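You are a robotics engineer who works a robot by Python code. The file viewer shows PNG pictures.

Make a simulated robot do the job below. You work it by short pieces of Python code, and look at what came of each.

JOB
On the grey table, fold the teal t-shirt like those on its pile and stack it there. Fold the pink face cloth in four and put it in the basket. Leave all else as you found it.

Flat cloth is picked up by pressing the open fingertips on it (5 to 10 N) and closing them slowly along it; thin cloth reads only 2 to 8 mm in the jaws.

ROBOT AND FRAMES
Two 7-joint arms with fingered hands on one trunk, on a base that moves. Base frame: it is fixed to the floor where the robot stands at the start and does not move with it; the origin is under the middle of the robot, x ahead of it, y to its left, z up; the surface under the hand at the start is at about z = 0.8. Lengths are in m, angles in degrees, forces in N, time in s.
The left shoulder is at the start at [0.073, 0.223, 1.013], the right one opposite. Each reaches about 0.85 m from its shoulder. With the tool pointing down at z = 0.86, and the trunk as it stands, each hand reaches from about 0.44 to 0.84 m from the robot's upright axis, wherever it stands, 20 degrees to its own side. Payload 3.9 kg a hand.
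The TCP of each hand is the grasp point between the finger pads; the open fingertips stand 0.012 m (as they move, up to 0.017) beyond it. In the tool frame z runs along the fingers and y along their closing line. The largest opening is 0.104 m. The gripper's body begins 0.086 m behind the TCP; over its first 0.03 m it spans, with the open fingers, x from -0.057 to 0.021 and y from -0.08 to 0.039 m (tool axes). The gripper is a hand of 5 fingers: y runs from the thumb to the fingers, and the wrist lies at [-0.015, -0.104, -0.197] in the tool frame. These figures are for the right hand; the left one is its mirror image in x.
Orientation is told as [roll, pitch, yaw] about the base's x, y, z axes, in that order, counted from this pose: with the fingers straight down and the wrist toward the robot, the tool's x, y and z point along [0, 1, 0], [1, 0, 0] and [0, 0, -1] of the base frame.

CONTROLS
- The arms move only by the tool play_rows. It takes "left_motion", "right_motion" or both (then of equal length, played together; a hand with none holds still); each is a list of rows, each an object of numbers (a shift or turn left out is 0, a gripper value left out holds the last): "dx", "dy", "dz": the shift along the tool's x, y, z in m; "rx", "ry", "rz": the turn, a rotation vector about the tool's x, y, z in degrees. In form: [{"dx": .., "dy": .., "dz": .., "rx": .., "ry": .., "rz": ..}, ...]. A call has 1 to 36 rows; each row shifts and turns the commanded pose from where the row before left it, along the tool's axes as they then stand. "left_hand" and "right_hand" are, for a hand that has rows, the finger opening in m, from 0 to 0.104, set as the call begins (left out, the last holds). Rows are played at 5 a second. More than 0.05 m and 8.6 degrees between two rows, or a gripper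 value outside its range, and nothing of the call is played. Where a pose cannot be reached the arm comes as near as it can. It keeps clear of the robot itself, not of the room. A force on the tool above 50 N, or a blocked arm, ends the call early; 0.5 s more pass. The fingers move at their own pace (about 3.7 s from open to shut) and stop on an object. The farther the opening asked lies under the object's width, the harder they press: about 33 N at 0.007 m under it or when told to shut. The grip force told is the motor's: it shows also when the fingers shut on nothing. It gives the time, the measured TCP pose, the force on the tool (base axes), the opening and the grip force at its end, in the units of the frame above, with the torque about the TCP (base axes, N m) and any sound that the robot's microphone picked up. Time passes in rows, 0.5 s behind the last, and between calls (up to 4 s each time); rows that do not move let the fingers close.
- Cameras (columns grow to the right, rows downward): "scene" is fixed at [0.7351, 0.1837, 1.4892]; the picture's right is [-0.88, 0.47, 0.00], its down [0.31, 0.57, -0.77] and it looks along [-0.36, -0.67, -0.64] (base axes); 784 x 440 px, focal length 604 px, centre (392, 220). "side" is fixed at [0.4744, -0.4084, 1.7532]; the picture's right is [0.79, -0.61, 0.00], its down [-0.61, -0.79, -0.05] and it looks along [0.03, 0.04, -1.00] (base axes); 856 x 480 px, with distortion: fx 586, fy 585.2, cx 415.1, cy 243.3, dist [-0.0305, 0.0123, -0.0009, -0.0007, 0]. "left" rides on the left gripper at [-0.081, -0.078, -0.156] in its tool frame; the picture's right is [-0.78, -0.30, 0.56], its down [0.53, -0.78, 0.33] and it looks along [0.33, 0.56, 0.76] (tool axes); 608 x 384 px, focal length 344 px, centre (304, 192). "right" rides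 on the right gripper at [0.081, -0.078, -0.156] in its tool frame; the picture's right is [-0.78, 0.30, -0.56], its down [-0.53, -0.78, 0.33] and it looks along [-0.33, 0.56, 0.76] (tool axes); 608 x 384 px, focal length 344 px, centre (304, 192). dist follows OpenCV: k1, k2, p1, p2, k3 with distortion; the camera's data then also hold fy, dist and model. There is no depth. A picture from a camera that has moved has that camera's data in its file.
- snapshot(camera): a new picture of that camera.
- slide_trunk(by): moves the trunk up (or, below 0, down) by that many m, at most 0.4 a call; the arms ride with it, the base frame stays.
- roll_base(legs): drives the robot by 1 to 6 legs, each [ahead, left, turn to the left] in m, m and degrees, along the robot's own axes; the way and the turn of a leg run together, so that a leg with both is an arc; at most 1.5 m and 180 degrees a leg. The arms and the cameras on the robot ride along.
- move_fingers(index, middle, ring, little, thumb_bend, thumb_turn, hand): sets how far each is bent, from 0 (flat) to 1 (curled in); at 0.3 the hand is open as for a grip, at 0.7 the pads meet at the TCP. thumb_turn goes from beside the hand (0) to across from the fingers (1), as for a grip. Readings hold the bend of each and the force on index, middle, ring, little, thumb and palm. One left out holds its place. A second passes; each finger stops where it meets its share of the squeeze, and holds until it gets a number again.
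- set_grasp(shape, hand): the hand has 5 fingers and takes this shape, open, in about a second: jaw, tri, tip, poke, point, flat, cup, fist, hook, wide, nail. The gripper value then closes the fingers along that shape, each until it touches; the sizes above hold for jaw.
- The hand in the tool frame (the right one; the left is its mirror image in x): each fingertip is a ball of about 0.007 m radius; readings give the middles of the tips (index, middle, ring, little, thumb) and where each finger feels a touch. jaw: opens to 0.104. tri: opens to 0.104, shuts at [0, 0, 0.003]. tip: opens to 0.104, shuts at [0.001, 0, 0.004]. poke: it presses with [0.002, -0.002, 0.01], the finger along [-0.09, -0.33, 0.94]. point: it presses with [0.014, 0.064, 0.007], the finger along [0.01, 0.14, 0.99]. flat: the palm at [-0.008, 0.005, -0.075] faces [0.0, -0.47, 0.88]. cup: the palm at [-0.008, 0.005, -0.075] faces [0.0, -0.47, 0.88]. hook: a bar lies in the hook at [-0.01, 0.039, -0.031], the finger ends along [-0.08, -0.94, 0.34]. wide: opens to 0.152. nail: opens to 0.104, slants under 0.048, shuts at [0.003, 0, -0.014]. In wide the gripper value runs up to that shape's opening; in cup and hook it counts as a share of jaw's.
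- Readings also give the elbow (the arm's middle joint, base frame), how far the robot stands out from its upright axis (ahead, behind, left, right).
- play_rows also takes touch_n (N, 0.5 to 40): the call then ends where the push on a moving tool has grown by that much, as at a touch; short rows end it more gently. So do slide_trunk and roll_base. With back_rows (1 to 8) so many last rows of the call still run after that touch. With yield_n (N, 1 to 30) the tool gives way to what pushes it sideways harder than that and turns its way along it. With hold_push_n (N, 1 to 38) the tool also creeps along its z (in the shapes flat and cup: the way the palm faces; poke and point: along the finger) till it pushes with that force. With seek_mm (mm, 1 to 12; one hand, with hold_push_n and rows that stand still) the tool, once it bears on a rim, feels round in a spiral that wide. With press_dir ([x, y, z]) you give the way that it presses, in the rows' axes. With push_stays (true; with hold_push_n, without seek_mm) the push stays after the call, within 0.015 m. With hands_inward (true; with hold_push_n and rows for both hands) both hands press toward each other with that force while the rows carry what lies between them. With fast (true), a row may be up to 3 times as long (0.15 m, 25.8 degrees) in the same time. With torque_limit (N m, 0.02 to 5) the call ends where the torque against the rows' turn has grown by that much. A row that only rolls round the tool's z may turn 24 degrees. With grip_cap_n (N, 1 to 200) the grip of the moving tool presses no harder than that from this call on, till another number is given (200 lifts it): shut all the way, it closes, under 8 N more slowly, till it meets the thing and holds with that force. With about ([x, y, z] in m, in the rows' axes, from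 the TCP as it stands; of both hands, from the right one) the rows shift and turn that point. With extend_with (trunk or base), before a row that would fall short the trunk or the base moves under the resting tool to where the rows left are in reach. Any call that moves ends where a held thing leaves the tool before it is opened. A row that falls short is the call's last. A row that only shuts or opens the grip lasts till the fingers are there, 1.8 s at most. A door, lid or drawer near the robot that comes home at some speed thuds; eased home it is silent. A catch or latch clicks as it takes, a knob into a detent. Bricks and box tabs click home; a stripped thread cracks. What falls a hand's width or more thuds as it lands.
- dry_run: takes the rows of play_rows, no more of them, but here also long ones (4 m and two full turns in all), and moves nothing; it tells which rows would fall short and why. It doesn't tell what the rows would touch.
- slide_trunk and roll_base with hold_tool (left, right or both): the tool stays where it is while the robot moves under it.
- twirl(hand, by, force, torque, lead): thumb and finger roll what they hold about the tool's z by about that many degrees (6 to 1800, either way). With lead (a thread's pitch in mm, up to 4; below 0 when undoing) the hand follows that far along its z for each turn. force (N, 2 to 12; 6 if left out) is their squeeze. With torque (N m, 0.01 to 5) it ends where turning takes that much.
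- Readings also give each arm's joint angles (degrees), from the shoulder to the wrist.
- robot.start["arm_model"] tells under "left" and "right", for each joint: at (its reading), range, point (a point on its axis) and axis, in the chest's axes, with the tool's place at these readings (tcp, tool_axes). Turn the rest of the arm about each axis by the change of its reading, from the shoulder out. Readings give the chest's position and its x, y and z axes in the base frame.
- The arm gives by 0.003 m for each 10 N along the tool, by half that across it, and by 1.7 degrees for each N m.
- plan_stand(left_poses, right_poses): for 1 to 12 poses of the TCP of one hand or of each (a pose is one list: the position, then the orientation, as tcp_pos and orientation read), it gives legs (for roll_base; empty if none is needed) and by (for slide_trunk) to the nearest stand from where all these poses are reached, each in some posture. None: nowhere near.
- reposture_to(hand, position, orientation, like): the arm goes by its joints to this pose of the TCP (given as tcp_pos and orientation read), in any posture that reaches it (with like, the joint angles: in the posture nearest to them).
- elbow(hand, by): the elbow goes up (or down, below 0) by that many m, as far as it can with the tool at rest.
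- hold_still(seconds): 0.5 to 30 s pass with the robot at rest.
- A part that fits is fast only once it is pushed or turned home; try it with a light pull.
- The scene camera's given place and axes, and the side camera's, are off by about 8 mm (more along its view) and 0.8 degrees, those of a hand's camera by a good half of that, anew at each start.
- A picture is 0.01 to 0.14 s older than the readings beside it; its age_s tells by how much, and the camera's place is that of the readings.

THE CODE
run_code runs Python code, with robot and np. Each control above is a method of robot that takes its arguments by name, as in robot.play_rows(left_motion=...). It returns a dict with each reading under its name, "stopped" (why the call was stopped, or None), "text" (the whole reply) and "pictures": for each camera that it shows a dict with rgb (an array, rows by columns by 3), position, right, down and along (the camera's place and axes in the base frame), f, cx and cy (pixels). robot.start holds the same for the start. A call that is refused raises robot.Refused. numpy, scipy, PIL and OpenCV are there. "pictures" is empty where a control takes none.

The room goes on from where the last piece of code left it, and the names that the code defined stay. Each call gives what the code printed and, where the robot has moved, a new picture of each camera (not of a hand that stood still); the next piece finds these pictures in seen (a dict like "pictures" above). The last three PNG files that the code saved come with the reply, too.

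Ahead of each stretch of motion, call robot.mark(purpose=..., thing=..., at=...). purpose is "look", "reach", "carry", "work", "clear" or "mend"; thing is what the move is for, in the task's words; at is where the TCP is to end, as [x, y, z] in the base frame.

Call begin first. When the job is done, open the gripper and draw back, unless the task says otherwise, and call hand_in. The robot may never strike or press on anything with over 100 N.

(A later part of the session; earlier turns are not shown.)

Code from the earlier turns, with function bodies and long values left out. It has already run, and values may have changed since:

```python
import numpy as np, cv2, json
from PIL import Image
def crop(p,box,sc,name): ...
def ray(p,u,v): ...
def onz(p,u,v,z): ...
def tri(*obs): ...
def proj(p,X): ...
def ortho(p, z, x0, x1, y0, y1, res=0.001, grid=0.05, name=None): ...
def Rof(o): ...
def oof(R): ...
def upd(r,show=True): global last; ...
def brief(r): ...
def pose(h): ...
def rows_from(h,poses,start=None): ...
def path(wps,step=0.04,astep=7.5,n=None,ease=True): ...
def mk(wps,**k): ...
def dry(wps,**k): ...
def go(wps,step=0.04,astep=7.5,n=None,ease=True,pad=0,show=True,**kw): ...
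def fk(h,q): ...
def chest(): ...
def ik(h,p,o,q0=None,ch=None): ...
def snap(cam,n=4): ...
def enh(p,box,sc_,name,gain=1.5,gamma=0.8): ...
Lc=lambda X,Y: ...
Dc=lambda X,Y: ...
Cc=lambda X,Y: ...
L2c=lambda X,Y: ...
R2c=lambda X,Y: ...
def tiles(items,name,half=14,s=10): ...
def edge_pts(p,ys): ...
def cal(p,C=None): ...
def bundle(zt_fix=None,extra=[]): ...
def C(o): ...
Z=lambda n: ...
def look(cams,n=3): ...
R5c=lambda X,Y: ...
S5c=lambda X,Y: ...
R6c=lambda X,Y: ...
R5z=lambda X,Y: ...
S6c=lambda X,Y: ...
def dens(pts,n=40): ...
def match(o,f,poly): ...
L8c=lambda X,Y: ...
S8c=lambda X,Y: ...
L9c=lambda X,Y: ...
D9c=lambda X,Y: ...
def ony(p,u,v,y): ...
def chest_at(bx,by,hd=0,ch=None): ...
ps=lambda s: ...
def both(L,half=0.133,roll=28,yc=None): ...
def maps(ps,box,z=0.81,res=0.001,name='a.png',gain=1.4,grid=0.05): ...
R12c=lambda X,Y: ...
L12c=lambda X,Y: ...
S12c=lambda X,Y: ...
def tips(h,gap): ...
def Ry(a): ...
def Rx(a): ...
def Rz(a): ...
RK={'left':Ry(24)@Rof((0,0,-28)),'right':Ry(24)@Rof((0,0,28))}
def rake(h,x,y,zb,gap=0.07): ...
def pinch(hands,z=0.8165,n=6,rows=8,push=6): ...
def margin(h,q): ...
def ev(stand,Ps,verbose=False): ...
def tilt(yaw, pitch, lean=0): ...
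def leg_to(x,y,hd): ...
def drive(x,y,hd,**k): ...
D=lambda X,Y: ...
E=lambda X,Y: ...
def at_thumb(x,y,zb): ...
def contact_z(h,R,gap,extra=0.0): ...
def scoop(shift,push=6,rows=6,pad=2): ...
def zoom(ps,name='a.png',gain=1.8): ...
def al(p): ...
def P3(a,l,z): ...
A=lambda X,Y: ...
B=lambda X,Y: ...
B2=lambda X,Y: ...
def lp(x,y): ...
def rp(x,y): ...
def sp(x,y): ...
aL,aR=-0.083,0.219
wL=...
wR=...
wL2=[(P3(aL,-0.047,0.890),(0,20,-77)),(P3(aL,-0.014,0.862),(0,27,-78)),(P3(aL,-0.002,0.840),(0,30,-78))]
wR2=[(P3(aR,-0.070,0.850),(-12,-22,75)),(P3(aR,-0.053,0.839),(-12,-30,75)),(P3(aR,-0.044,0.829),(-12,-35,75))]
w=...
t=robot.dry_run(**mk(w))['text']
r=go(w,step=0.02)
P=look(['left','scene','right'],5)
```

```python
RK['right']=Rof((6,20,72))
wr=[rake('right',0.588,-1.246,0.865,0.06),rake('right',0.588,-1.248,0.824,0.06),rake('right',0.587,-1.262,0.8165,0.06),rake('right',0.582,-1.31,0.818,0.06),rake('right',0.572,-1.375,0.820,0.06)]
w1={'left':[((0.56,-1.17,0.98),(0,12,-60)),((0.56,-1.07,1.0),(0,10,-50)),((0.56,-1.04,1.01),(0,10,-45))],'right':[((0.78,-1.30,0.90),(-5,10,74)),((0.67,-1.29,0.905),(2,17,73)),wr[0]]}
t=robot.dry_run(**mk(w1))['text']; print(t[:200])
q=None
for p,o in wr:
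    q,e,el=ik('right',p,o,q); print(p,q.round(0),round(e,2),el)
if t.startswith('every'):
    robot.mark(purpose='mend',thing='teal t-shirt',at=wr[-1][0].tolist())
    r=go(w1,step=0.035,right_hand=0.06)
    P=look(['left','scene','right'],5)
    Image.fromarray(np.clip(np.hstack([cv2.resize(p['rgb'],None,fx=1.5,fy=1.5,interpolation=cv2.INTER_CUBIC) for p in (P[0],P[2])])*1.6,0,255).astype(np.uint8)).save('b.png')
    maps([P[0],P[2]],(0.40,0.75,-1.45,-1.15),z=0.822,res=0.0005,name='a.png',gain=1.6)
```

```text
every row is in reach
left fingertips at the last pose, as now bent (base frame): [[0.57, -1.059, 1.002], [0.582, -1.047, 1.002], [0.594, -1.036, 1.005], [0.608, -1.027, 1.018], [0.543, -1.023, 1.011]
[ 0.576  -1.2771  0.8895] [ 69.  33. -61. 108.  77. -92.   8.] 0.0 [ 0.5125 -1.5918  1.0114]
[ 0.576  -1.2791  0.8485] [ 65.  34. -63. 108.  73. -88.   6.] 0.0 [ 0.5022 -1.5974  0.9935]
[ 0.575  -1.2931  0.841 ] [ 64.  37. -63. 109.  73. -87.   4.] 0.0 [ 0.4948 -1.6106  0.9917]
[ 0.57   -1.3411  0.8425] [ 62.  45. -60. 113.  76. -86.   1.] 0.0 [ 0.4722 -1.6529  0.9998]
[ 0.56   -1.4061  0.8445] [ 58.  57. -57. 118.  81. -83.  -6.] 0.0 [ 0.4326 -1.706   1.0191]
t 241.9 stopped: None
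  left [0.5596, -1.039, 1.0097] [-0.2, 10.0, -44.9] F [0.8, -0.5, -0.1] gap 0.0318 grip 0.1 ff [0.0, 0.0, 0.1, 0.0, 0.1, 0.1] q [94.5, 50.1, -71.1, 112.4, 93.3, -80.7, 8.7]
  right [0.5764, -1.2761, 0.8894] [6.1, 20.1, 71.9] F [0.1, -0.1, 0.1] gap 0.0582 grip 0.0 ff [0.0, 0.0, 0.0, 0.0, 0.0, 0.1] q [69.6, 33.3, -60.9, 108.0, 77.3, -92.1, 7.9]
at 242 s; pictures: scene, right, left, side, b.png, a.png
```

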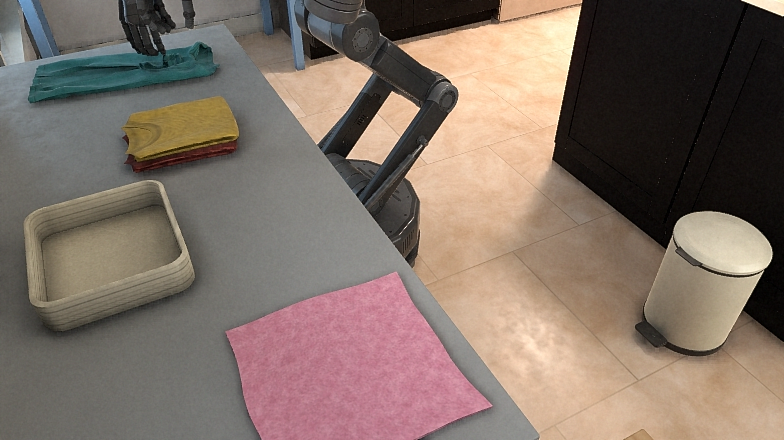

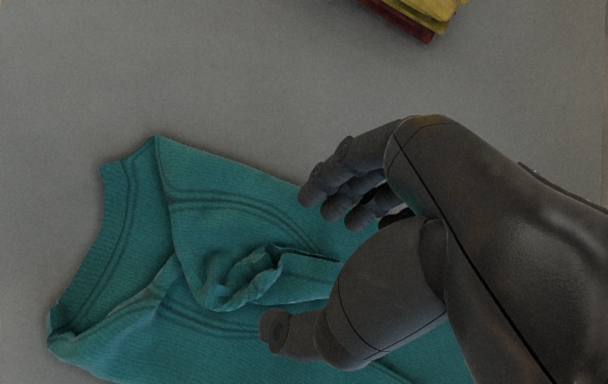

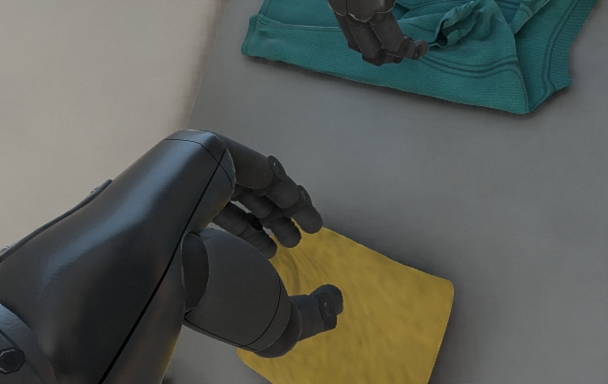

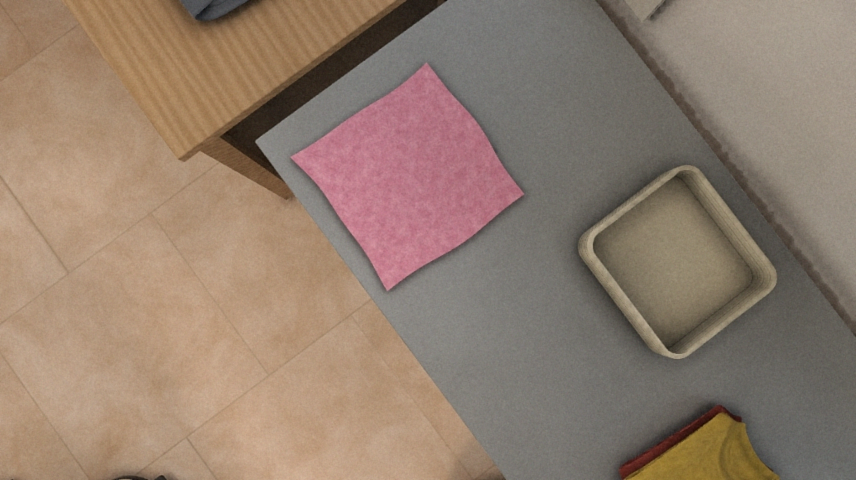

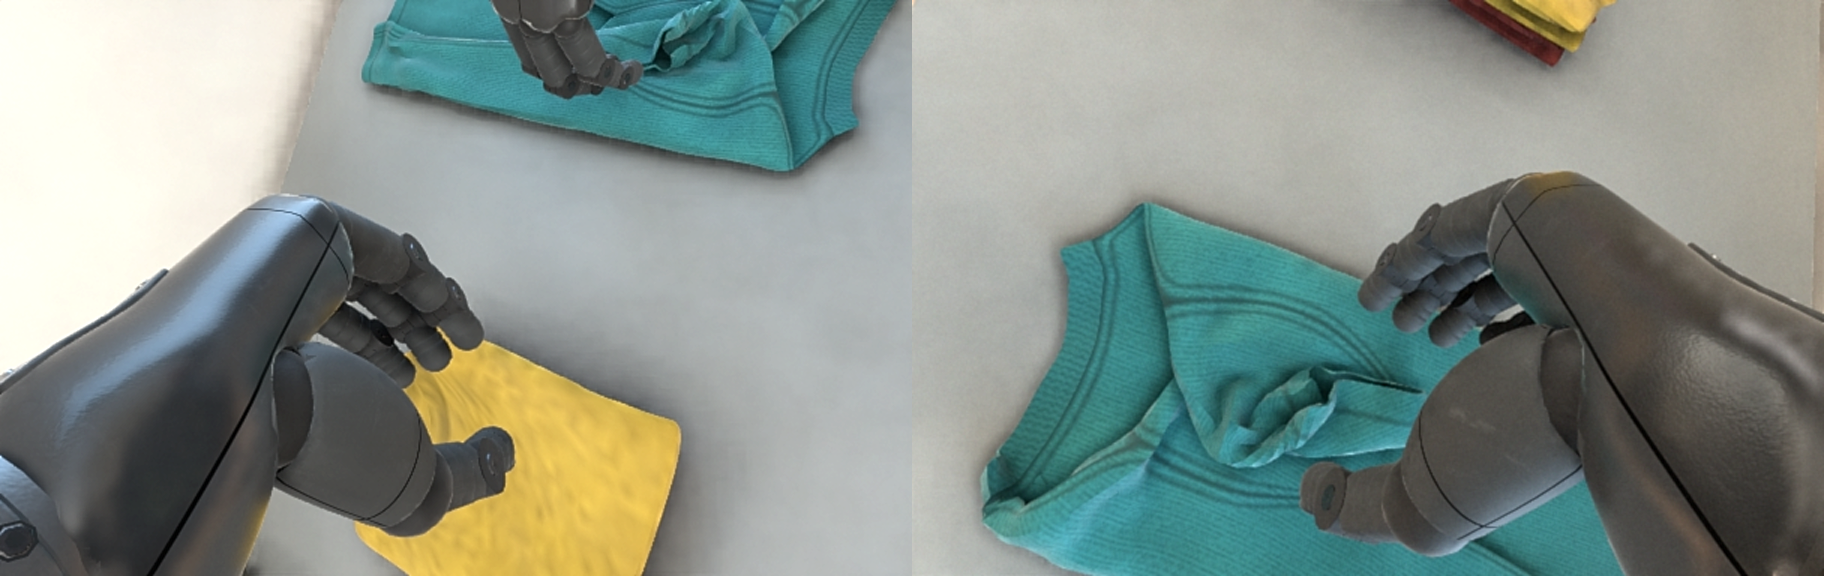

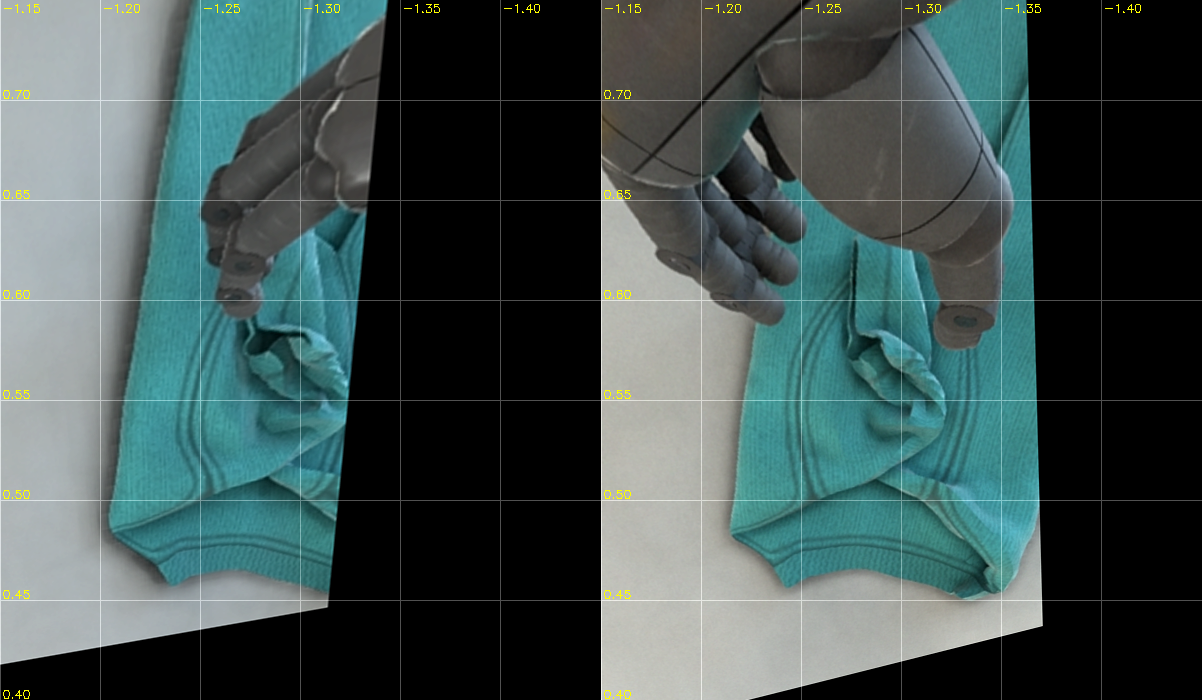

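```python
wr=[rake('right',0.577,-1.248,0.826,0.06),rake('right',0.576,-1.262,0.8165,0.06),rake('right',0.572,-1.31,0.8175,0.06),rake('right',0.566,-1.345,0.819,0.06)]
r=go({'right':wr},step=0.012)
P=look(['right'],4)
maps([P[0]],(0.40,0.75,-1.45,-1.15),z=0.818,res=0.0005,name='a.png',gain=1.6)
```

```text
t 244.7 stopped: None
  left [0.5593, -1.0397, 1.0099] [-0.2, 10.0, -44.9] F [0.7, -0.3, 0.2] gap 0.0318 grip 0.0 ff [0.1, 0.1, 0.0, 0.0, 0.0, 0.0] q [94.5, 50.0, -71.1, 112.4, 93.3, -80.6, 8.7]
  right [0.5536, -1.3767, 0.843] [6.2, 20.0, 72.0] F [0.3, 0.3, 0.0] gap 0.0582 grip 0.1 ff [0.0, 0.1, 0.0, 0.1, 0.1, 0.1] q [59.0, 52.0, -58.3, 118.0, 78.3, -84.8, -0.8]
at 245 s; pictures: scene, right, side, a.png
```

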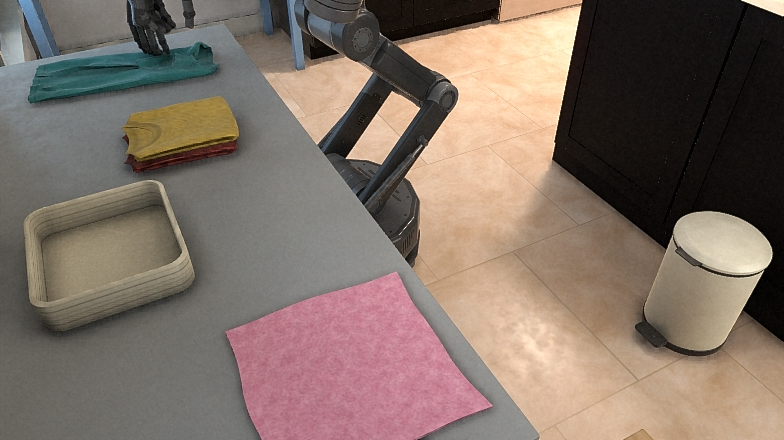

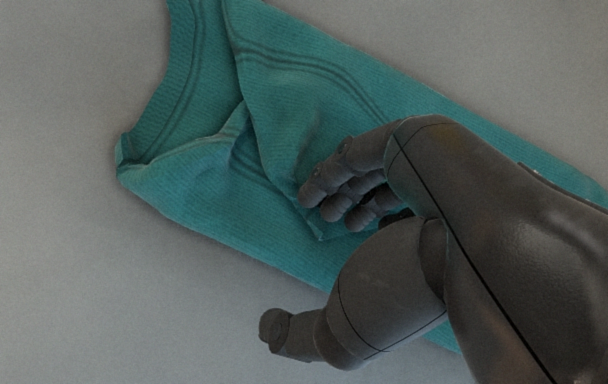

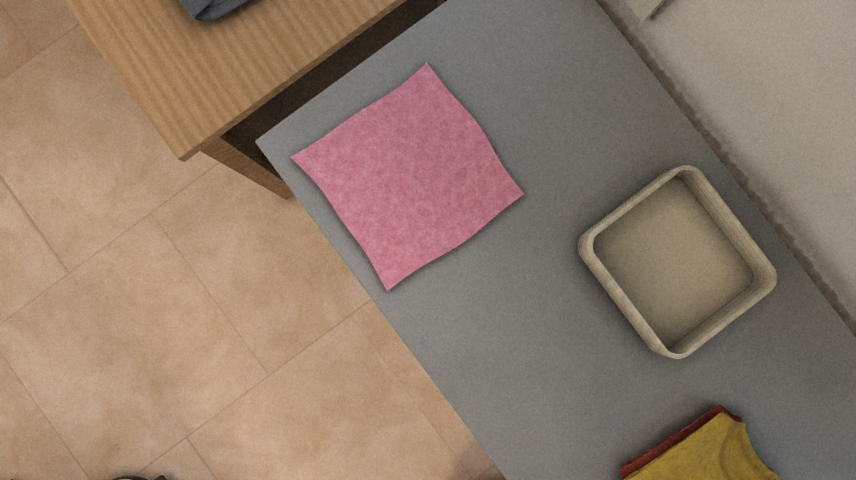

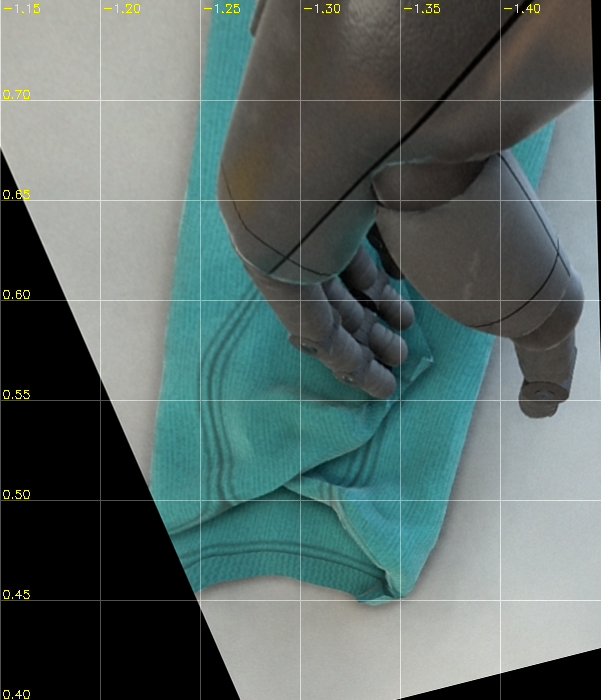

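```python
CC=np.array([0.68,-1.333]); a_=np.radians(-11); U=np.array([np.cos(a_),np.sin(a_)]); N=np.array([np.sin(a_),-np.cos(a_)])
for p in [(0.881,-1.283),(0.858,-1.458),(0.483,-1.217),(0.47,-1.365),(0.457,-1.242),(0.452,-1.34)]: print(p,np.round(al(p),3))
def both(a,z,pitch,l=0.07,inw=30,aL=0,aR=0,lean=0):
    # pitch about the shirt's cross axis, applied after the inward yaw
    out={}
    for h,s_,da in (('left',-1,aL),('right',1,aR)):
        R=Rz(np.degrees(a_))@Ry(pitch)@Rx(lean*s_)@Rz(inw*s_)@Rof((0,0,0))
        out[h]=(P3(a+da,s_*l,z),R)
    return out
def seq(L): return {h:[b[h] for b in L] for h in ('left','right')}
print(Rz(30).round(2))
far=seq([both(0.185,0.814,0)])
for st in [(0.16,-1.258,-8),(0.16,-1.258,-12),(0.16,-1.258,-16),(0.17,-1.26,-12),(0.15,-1.27,-12)]:
    print(st,ev(st,far,True))
near=seq([both(-0.19,0.835,-35),both(-0.19,0.835,-20),both(-0.195,0.816,0)])
for st in [(0.16,-1.258,-12),(0.11,-1.245,-12),(0.07,-1.235,-11)]:
    print(st,ev(st,near,True))
```

```text
(0.881, -1.283) [ 0.188 -0.087]
(0.858, -1.458) [0.199 0.089]
(0.483, -1.217) [-0.216 -0.076]
(0.47, -1.365) [-0.2    0.071]
(0.457, -1.242) [-0.236 -0.047]
(0.452, -1.34) [-0.222  0.05 ]
[[ 0.87 -0.5   0.  ]
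 [ 0.5   0.87  0.  ]
 [ 0.    0.    1.  ]]
left [ 0.875  -1.2996  0.814 ] [ 77.   2. -58.  28.  63. -52. -15.] 0.0 [ 0.5342 -1.0874  1.0341]
right [ 0.8482 -1.437   0.814 ] [ 74.  10. -61.  41.  59. -53.  -1.] 0.0 [ 0.4612 -1.5616  1.0214]
(0.16, -1.258, -8) 12.805531435071309
left [ 0.875  -1.2996  0.814 ] [ 74.  12. -60.  40.  62. -54.  -8.] 0.0 [ 0.5483 -1.0604  1.0203]
right [ 0.8482 -1.437   0.814 ] [ 77.   1. -60.  29.  61. -51.  -9.] 0.0 [ 0.4559 -1.5324  1.0341]
(0.16, -1.258, -12) 13.839024256965246
left [ 0.875  -1.2996  0.814 ] [ 72.  20. -60.  49.  61. -55.  -2.] 0.0 [ 0.5608 -1.0416  1.013 ]
right [ 0.8482 -1.437   0.814 ] [ 82. -12. -62.   7.  72. -46. -22.] 0.31 [ 0.4519 -1.4824  1.0654]
(0.16, -1.258, -16) -7.605353662072031
left [ 0.875  -1.2996  0.814 ] [ 73.  14. -61.  46.  61. -54.  -4.] 0.0 [ 0.5568 -1.0472  1.0147]
right [ 0.8482 -1.437   0.814 ] [ 75.   4. -62.  37.  59. -53.  -4.] 0.0 [ 0.4593 -1.553   1.0247]
(0.17, -1.26, -12) 21.91348022899423
left [ 0.875  -1.2996  0.814 ] [ 75.  11. -58.  36.  63. -53. -12.] 0.0 [ 0.5395 -1.076   1.0245]
right [ 0.8482 -1.437   0.814 ] [ 80.  -7. -56.  15.  62. -48. -16.] 0.0 [ 0.4549 -1.505   1.0539]
(0.15, -1.27, -12) -0.4098587884512561
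left [ 0.5068 -1.228   0.835 ] [  56.   47. -111.  142.  -38.  -85.   76.] 2.11 [ 0.4607 -0.86    0.9697]
left [ 0.5068 -1.228   0.835 ] [ 65.  48. -99. 142.  -0. -77.  72.] 3.1 [ 0.4813 -0.8599  1.005 ]
left [ 0.5019 -1.2271  0.816 ] [ 71.  51. -94. 141.  29. -72.  69.] 0.0 [ 0.4857 -0.8495  1.0342]
right [ 0.4801 -1.3655  0.835 ] [ 29.  37. -79. 142. -32. -79.  49.] 0.05 [ 0.2217 -1.6809  0.8763]
right [ 0.4801 -1.3655  0.835 ] [ 41.  35. -76. 142.  -5. -87.  51.] 0.65 [ 0.2743 -1.6824  0.9005]
right [ 0.4752 -1.3645  0.816 ] [ 44.  34. -66. 137.  25. -89.  50.] 0.0 [ 0.2909 -1.6837  0.9122]
(0.16, -1.258, -12) -60.04177119104988
left [ 0.5068 -1.228   0.835 ] [ 26.  47. -66. 140. -23. -67.  50.] 0.0 [ 0.3275 -0.8297  0.9064]
left [ 0.5068 -1.228   0.835 ] [ 36.  46. -61. 140.   5. -75.  46.] 0.0 [ 0.3629 -0.8418  0.9217]
left [ 0.5019 -1.2271  0.816 ] [ 42.  43. -57. 132.  33. -80.  42.] 0.0 [ 0.3897 -0.8584  0.9321]
right [ 0.4801 -1.3655  0.835 ] [ 31.  37. -71. 136. -23. -72.  47.] 0.0 [ 0.184  -1.6711  0.8831]
right [ 0.4801 -1.3655  0.835 ] [ 39.  35. -65. 136.   2. -80.  44.] 0.0 [ 0.2186 -1.6693  0.8972]
right [ 0.4752 -1.3645  0.816 ] [ 43.  32. -59. 128.  29. -85.  41.] 0.0 [ 0.2452 -1.6617  0.9069]
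(0.11, -1.245, -12) 3.763353572433124
left [ 0.5068 -1.228   0.835 ] [ 29.  43. -61. 134. -16. -62.  45.] 0.0 [ 0.2941 -0.8343  0.8992]
left [ 0.5068 -1.228   0.835 ] [ 38.  42. -58. 132.  10. -71.  40.] 0.0 [ 0.3299 -0.8463  0.9172]
left [ 0.5019 -1.2271  0.816 ] [ 45.  39. -55. 123.  36. -78.  36.] 0.0 [ 0.3573 -0.8664  0.9279]
right [ 0.4801 -1.3655  0.835 ] [ 33.  37. -66. 131. -18. -68.  46.] 0.0 [ 0.1599 -1.6619  0.8884]
right [ 0.4801 -1.3655  0.835 ] [ 41.  35. -62. 130.   7. -76.  42.] 0.0 [ 0.1943 -1.6611  0.9055]
right [ 0.4752 -1.3645  0.816 ] [ 46.  32. -57. 121.  32. -82.  38.] 0.0 [ 0.2223 -1.6518  0.9165]
(0.07, -1.235, -11) 10.40323268274606
at 245 s; pictures: none, as the robot has not moved
```

```python
robot.mark(purpose='reach',thing='teal t-shirt',at=P3(0.185,0,0.87).tolist())
r=go({'right':[((0.556,-1.385,0.875),(5,18,70)),((0.61,-1.36,0.95),(0,8,55)),((0.65,-1.31,0.99),(0,8,48))]},step=0.035,right_hand=0.03,show=False)
r=drive(0.162,-1.258,-10.5); brief(r)
P=look(['left','right','scene'],5)
maps([P[0],P[1]],(0.40,0.95,-1.5,-1.15),z=0.812,res=0.0006,name='a.png',gain=1.6); enh(P[2],(15,15,255,150),5,'c.png',gain=1.5)
```

```text
base [0.1614, -1.2581, -10.3] None
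t 248.1 stopped: None
  left [0.6124, -1.1892, 1.01] [-0.2, 10.0, -64.8] F [0.3, -0.9, 0.2] gap 0.0318 grip 0.0 ff [0.0, 0.0, 0.0, 0.0, 0.0, 0.0] q [94.7, 50.0, -71.0, 112.5, 93.4, -80.8, 8.9]
  right [0.6056, -1.4731, 0.9904] [-0.1, 8.0, 28.2] F [-0.1, 0.0, 0.3] gap 0.0287 grip 0.0 ff [0.0, 0.0, 0.0, 0.1, 0.0, 0.0] q [78.0, 40.1, -53.4, 108.8, 73.5, -91.3, 21.7]
at 248 s; pictures: scene, right, left, side, a.png, c.png
```

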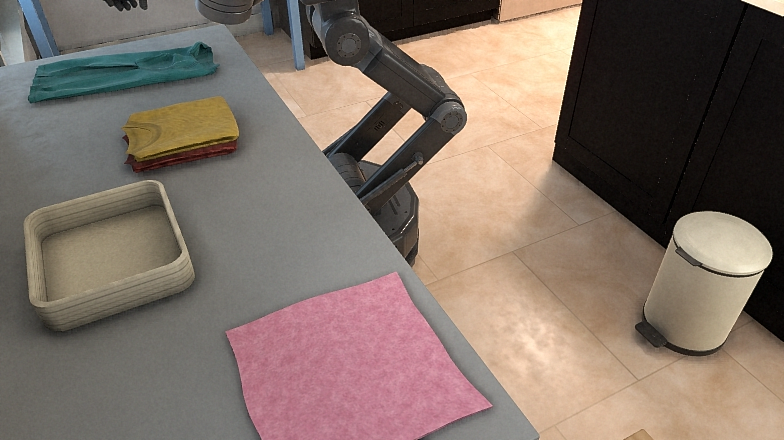

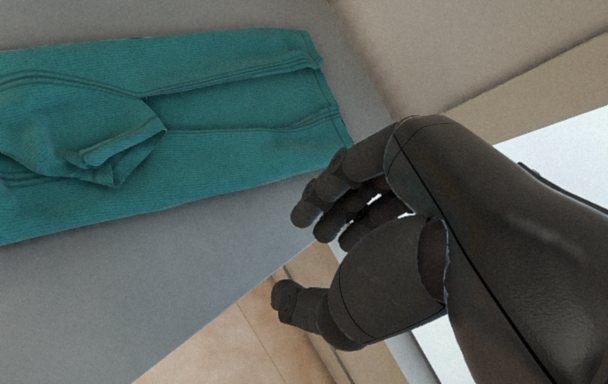

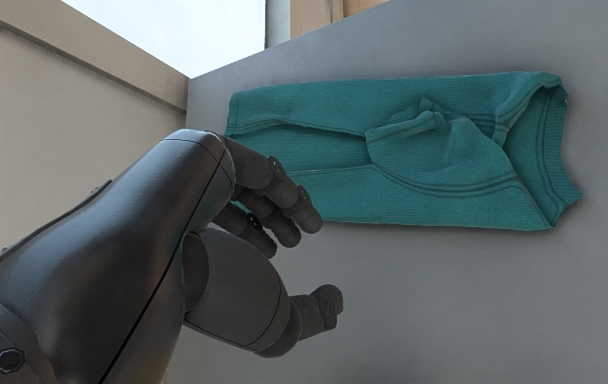

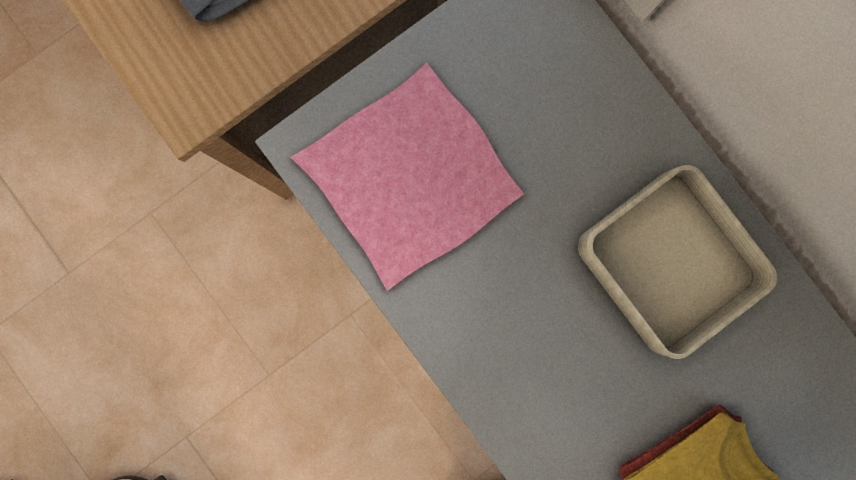

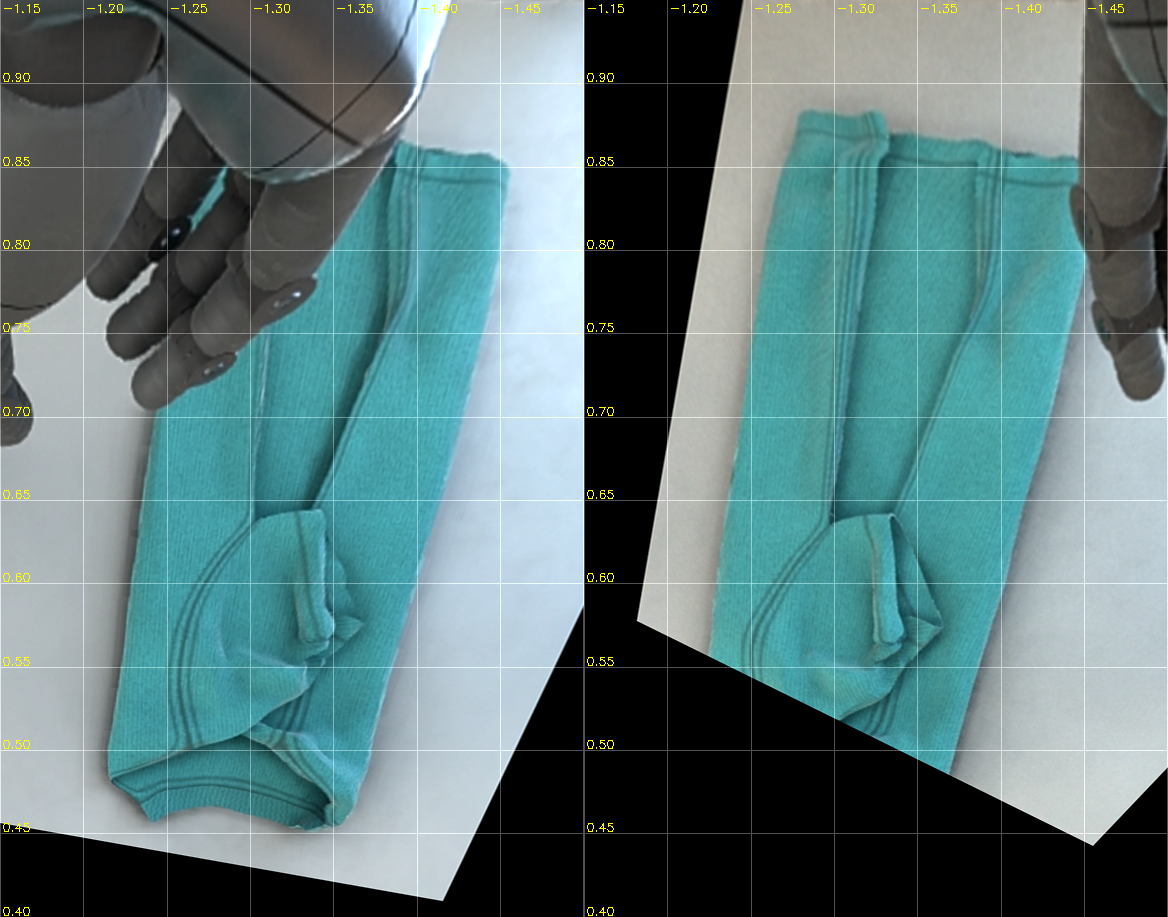

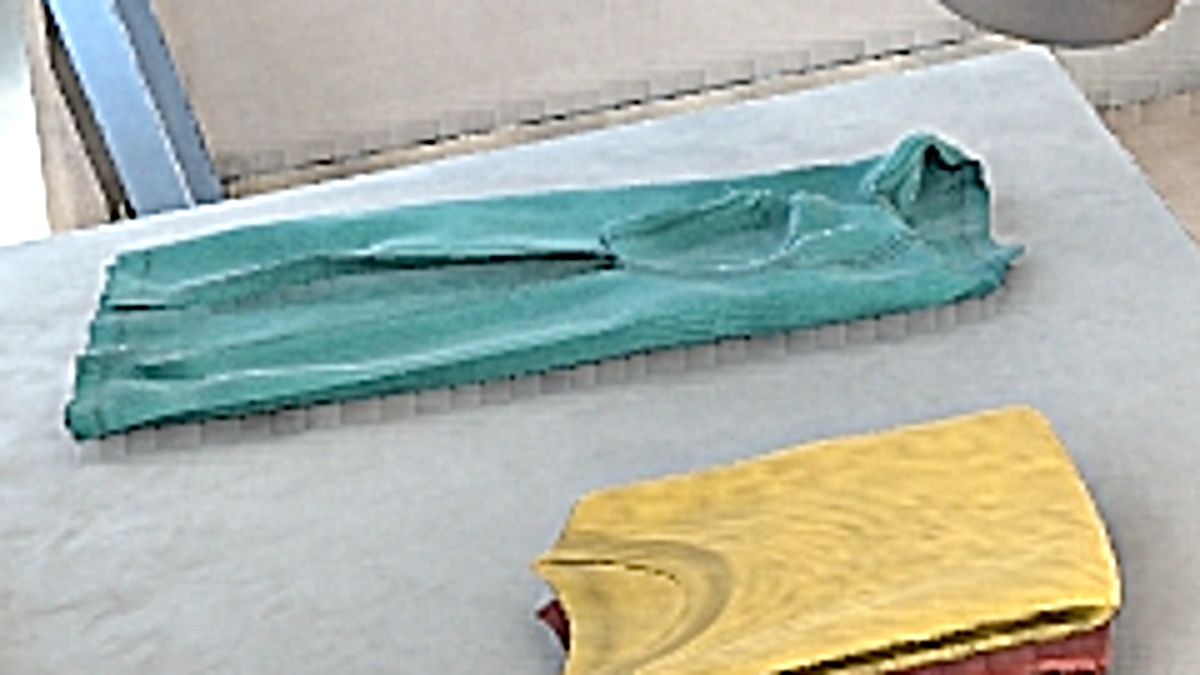

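```python
for l,inw,lean in [(0.064,25,5),(0.066,25,4),(0.066,28,3),(0.069,30,0)]:
    w=seq([both(0.10,0.93,0,l=0.09,inw=inw+5,lean=lean),both(0.175,0.865,0,l=l+0.003,inw=inw,lean=lean,aL=-0.003,aR=0.003),both(0.181,0.819,0,l=l,inw=inw,lean=lean,aL=-0.003,aR=0.003)])
    t=robot.dry_run(**mk(w))['text']; print(l,inw,lean,t[:330]); print()
for h in w:
    T=tips(h,0.03)@w[h][-1][1].T+w[h][-1][0]; print(h,[np.round(al(p)+(p[2],),3) for p in T])
w=seq([both(0.181,0.819,0,l=0.064,inw=25,lean=5)])
for h in w:
    T=tips(h,0.03)@w[h][-1][1].T+w[h][-1][0]; print(h,[np.round(al(p)+(p[2],),4) for p in T], w[h][-1][1][:,2])
```

```text
0.064 25 5 every row is in reach
left fingertips at the last pose, as now bent (base frame): [[0.881, -1.322, 0.816], [0.891, -1.309, 0.815], [0.901, -1.295, 0.817], [0.912, -1.283, 0.829], [0.849, -1.291, 0.815]]
right fingertips at the last pose, as now bent (base frame): [[0.868, -1.42, 0.817], [0.872, -1.436, 0.815], [0.877, -1.452, 0.

0.066 25 4 every row is in reach
left fingertips at the last pose, as now bent (base frame): [[0.882, -1.32, 0.816], [0.892, -1.307, 0.815], [0.901, -1.293, 0.817], [0.912, -1.281, 0.829], [0.849, -1.289, 0.815]]
right fingertips at the last pose, as now bent (base frame): [[0.868, -1.422, 0.816], [0.872, -1.438, 0.815], [0.877, -1.454, 0.

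0.066 28 3 every row is in reach
left fingertips at the last pose, as now bent (base frame): [[0.881, -1.321, 0.816], [0.892, -1.308, 0.815], [0.902, -1.295, 0.817], [0.913, -1.283, 0.83], [0.85, -1.288, 0.815]]
right fingertips at the last pose, as now bent (base frame): [[0.867, -1.421, 0.816], [0.872, -1.437, 0.815], [0.877, -1.452, 0.8

0.069 30 0 every row is in reach
left fingertips at the last pose, as now bent (base frame): [[0.881, -1.318, 0.815], [0.892, -1.305, 0.815], [0.902, -1.293, 0.818], [0.914, -1.283, 0.831], [0.851, -1.284, 0.816]]
right fingertips at the last pose, as now bent (base frame): [[0.866, -1.423, 0.815], [0.871, -1.439, 0.815], [0.877, -1.454, 0

left [array([ 0.194, -0.053,  0.815]), array([ 0.202, -0.067,  0.815]), array([ 0.211, -0.081,  0.819]), array([ 0.221, -0.094,  0.831]), array([ 0.159, -0.08 ,  0.816])]
right [array([0.2  , 0.053, 0.815]), array([0.208, 0.067, 0.815]), array([0.217, 0.081, 0.819]), array([0.227, 0.094, 0.831]), array([0.165, 0.08 , 0.816])]
left [array([ 0.1983, -0.0487,  0.8163]), array([ 0.2055, -0.0641,  0.815 ]), array([ 0.2133, -0.0787,  0.8177]), array([ 0.2218, -0.0933,  0.8285]), array([ 0.1611, -0.073 ,  0.8152])] [-0.0166 -0.0856 -0.9962]
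right [array([0.1983, 0.0487, 0.8163]), array([0.2055, 0.0641, 0.815 ]), array([0.2133, 0.0787, 0.8177]), array([0.2218, 0.0933, 0.8285]), array([0.1611, 0.073 , 0.8152])] [ 0.0166  0.0856 -0.9962]
at 248 s; pictures: scene, side
```

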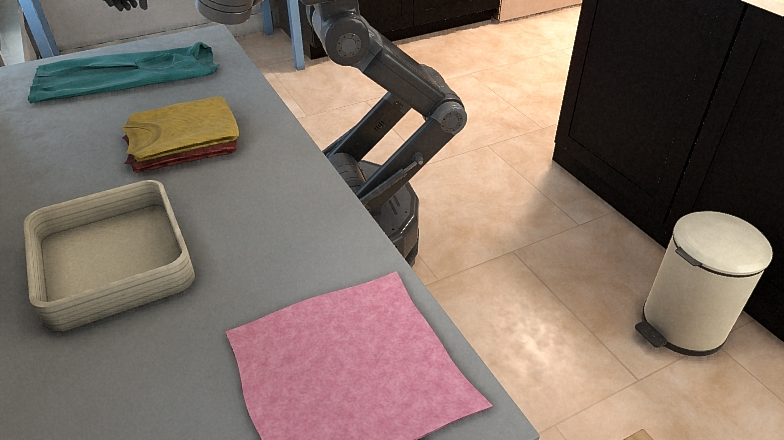

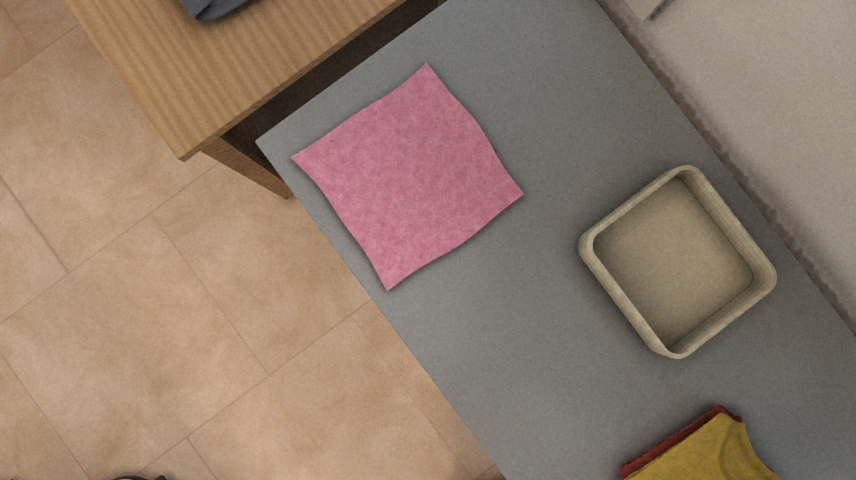

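```python
KW=dict(l=0.064,inw=27,lean=3)
w=seq([both(0.08,0.94,3,l=0.095,inw=35,lean=2),both(0.160,0.885,0,l=0.07,inw=28,lean=3,aL=-0.003,aR=0.003),both(0.177,0.848,0,aL=-0.003,aR=0.003,**KW)])
w2=seq([both(0.177,0.817,0,aL=-0.003,aR=0.003,**KW)])
t=robot.dry_run(**mk({h:w[h]+w2[h] for h in w}))['text']; print(t[:100])
if t.startswith('every'):
    r=go(w,step=0.035,left_hand=0.036,right_hand=0.036)
    P=look(['left','right'],5)
    maps(P,(0.75,0.95,-1.5,-1.24),z=0.809,res=0.0004,name='a.png',gain=1.6,grid=0.02)
    for h in w:
        T=tips(h,0.036)@w2[h][-1][1].T+w2[h][-1][0]; print(h,T.round(4))
```

```text
every row is in reach
left fingertips at the last pose, as now bent (base frame): [[0.877, -1.322, 0
t 250.7 stopped: None
  left [0.863, -1.3032, 0.8487] [-2.7, -1.4, -38.0] F [0.1, -0.4, 0.0] gap 0.0365 grip 0.0 ff [0.0, 0.0, 0.0, 0.0, 0.0, 0.0] q [80.8, 16.3, -75.1, 50.0, 72.1, -51.1, 5.3]
  right [0.8445, -1.4298, 0.8483] [2.6, -1.4, 16.0] F [0.0, -0.3, 0.2] gap 0.0343 grip 0.0 ff [0.0, 0.0, 0.0, 0.1, 0.0, 0.1] q [75.1, 8.5, -58.0, 46.1, 55.5, -57.1, 5.0]
left [[ 0.8788 -1.3239  0.8139]
 [ 0.8893 -1.3105  0.8131]
 [ 0.9001 -1.2981  0.8164]
 [ 0.9117 -1.2861  0.8276]
 [ 0.8433 -1.2882  0.8134]]
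right [[ 0.8668 -1.417   0.8139]
 [ 0.8715 -1.4335  0.8131]
 [ 0.8769 -1.4489  0.8164]
 [ 0.8831 -1.4644  0.8276]
 [ 0.8205 -1.4369  0.8134]]
at 251 s; pictures: scene, right, left, side, a.png
```

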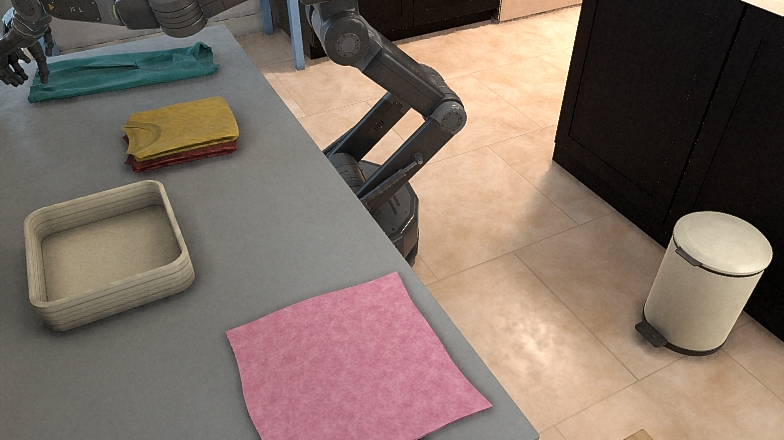

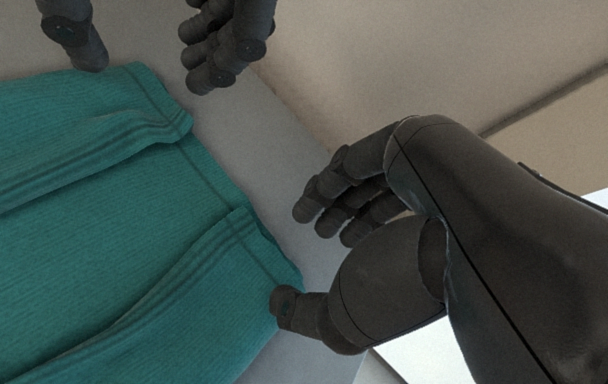

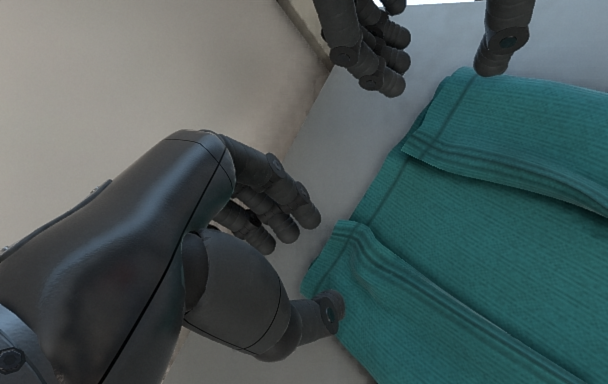

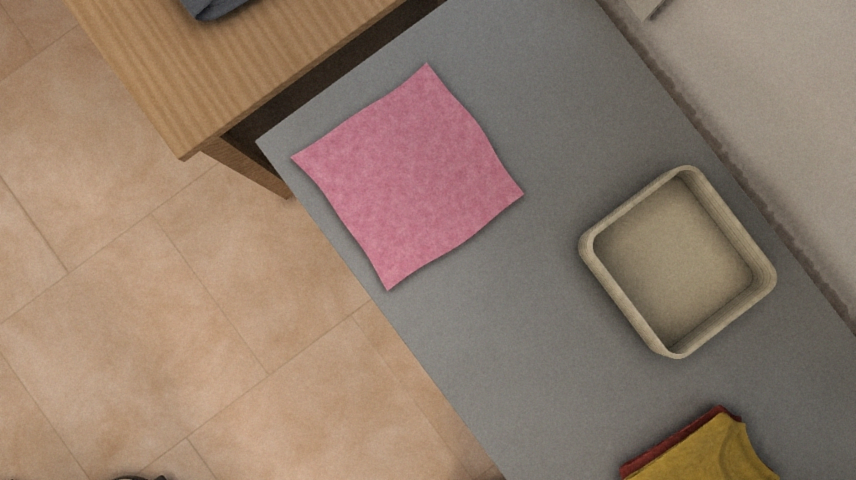

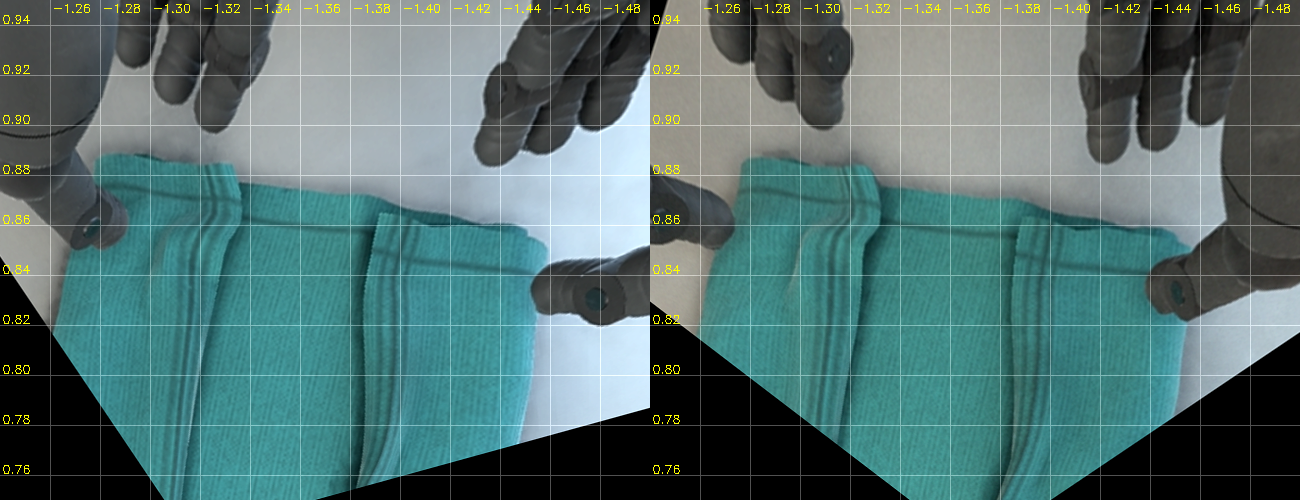

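```python
w=seq([both(0.184,0.832,0,aL=0.0,aR=0.002,**KW),both(0.184,0.817,0,aL=-0.001,aR=0.001,**KW)])
t=robot.dry_run(**mk(w))['text']; print(t[:100])
if t.startswith('every'):
    r=go(w,step=0.012,show=False)
    r=upd(robot.play_rows(left_motion=Z(3),right_motion=Z(3),hold_push_n=6))
    P=look(['left','right'],3); zoom(P,'b.png')
    r=upd(robot.play_rows(left_motion=Z(6),right_motion=Z(6),left_hand=0.0,right_hand=0.0,hold_push_n=6)); print(r['left_fingertips'],r['right_fingertips'])
    P=look(['left','right'],4); zoom(P)
```

```text
every row is in reach
left fingertips at the last pose, as now bent (base frame): [[0.888, -1.326, 0
t 253.3 stopped: None
  left [0.8723, -1.3059, 0.8153] [-2.7, -1.4, -38.1] F [-0.1, -0.1, 6.7] gap 0.0358 grip 0.1 ff [0.0, 0.1, 0.0, 0.1, 0.1, 0.1] q [79.2, 12.3, -76.4, 40.9, 75.6, -46.7, -0.8]
  right [0.8483, -1.4317, 0.8149] [2.6, -1.3, 16.0] F [0.1, -0.4, 5.1] gap 0.0361 grip 0.0 ff [0.0, 0.0, 0.1, 0.1, 0.1, 0.0] q [73.4, 6.1, -57.6, 39.7, 55.8, -52.8, 1.0]
t 256.8 stopped: None
  left [0.872, -1.3065, 0.8161] [-2.7, -1.5, -38.0] F [0.2, -0.2, 5.1] gap 0.0 grip 32.9 ff [0.0, 0.1, 0.0, 0.0, 0.0, 0.0] q [79.2, 12.4, -76.3, 41.2, 75.4, -46.7, -0.6]
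  right [0.8483, -1.4313, 0.8148] [2.6, -1.5, 16.0] F [-1.3, -0.3, 6.3] gap 0.0 grip 33.0 ff [0.0, 0.0, 0.0, 0.0, 0.1, 0.1] q [73.4, 6.1, -57.6, 39.8, 55.8, -52.7, 1.0]
[[-0.0063, 0.0042, 0.0043], [0.012, 0.0039, 0.0064], [0.027, 0.0002, 0.0015], [0.0432, 0.0025, -0.0116], [-0.0002, -0.0111, 0.0027]] [[0.0066, 0.0009, 0.0045], [-0.0097, 0.0029, 0.0051], [-0.0269, -0.0006, 0.0], [-0.0427, 0.0012, -0.012], [0.0009, -0.009, 0.0036]]
at 258 s; pictures: scene, right, left, side, b.png, a.png
```

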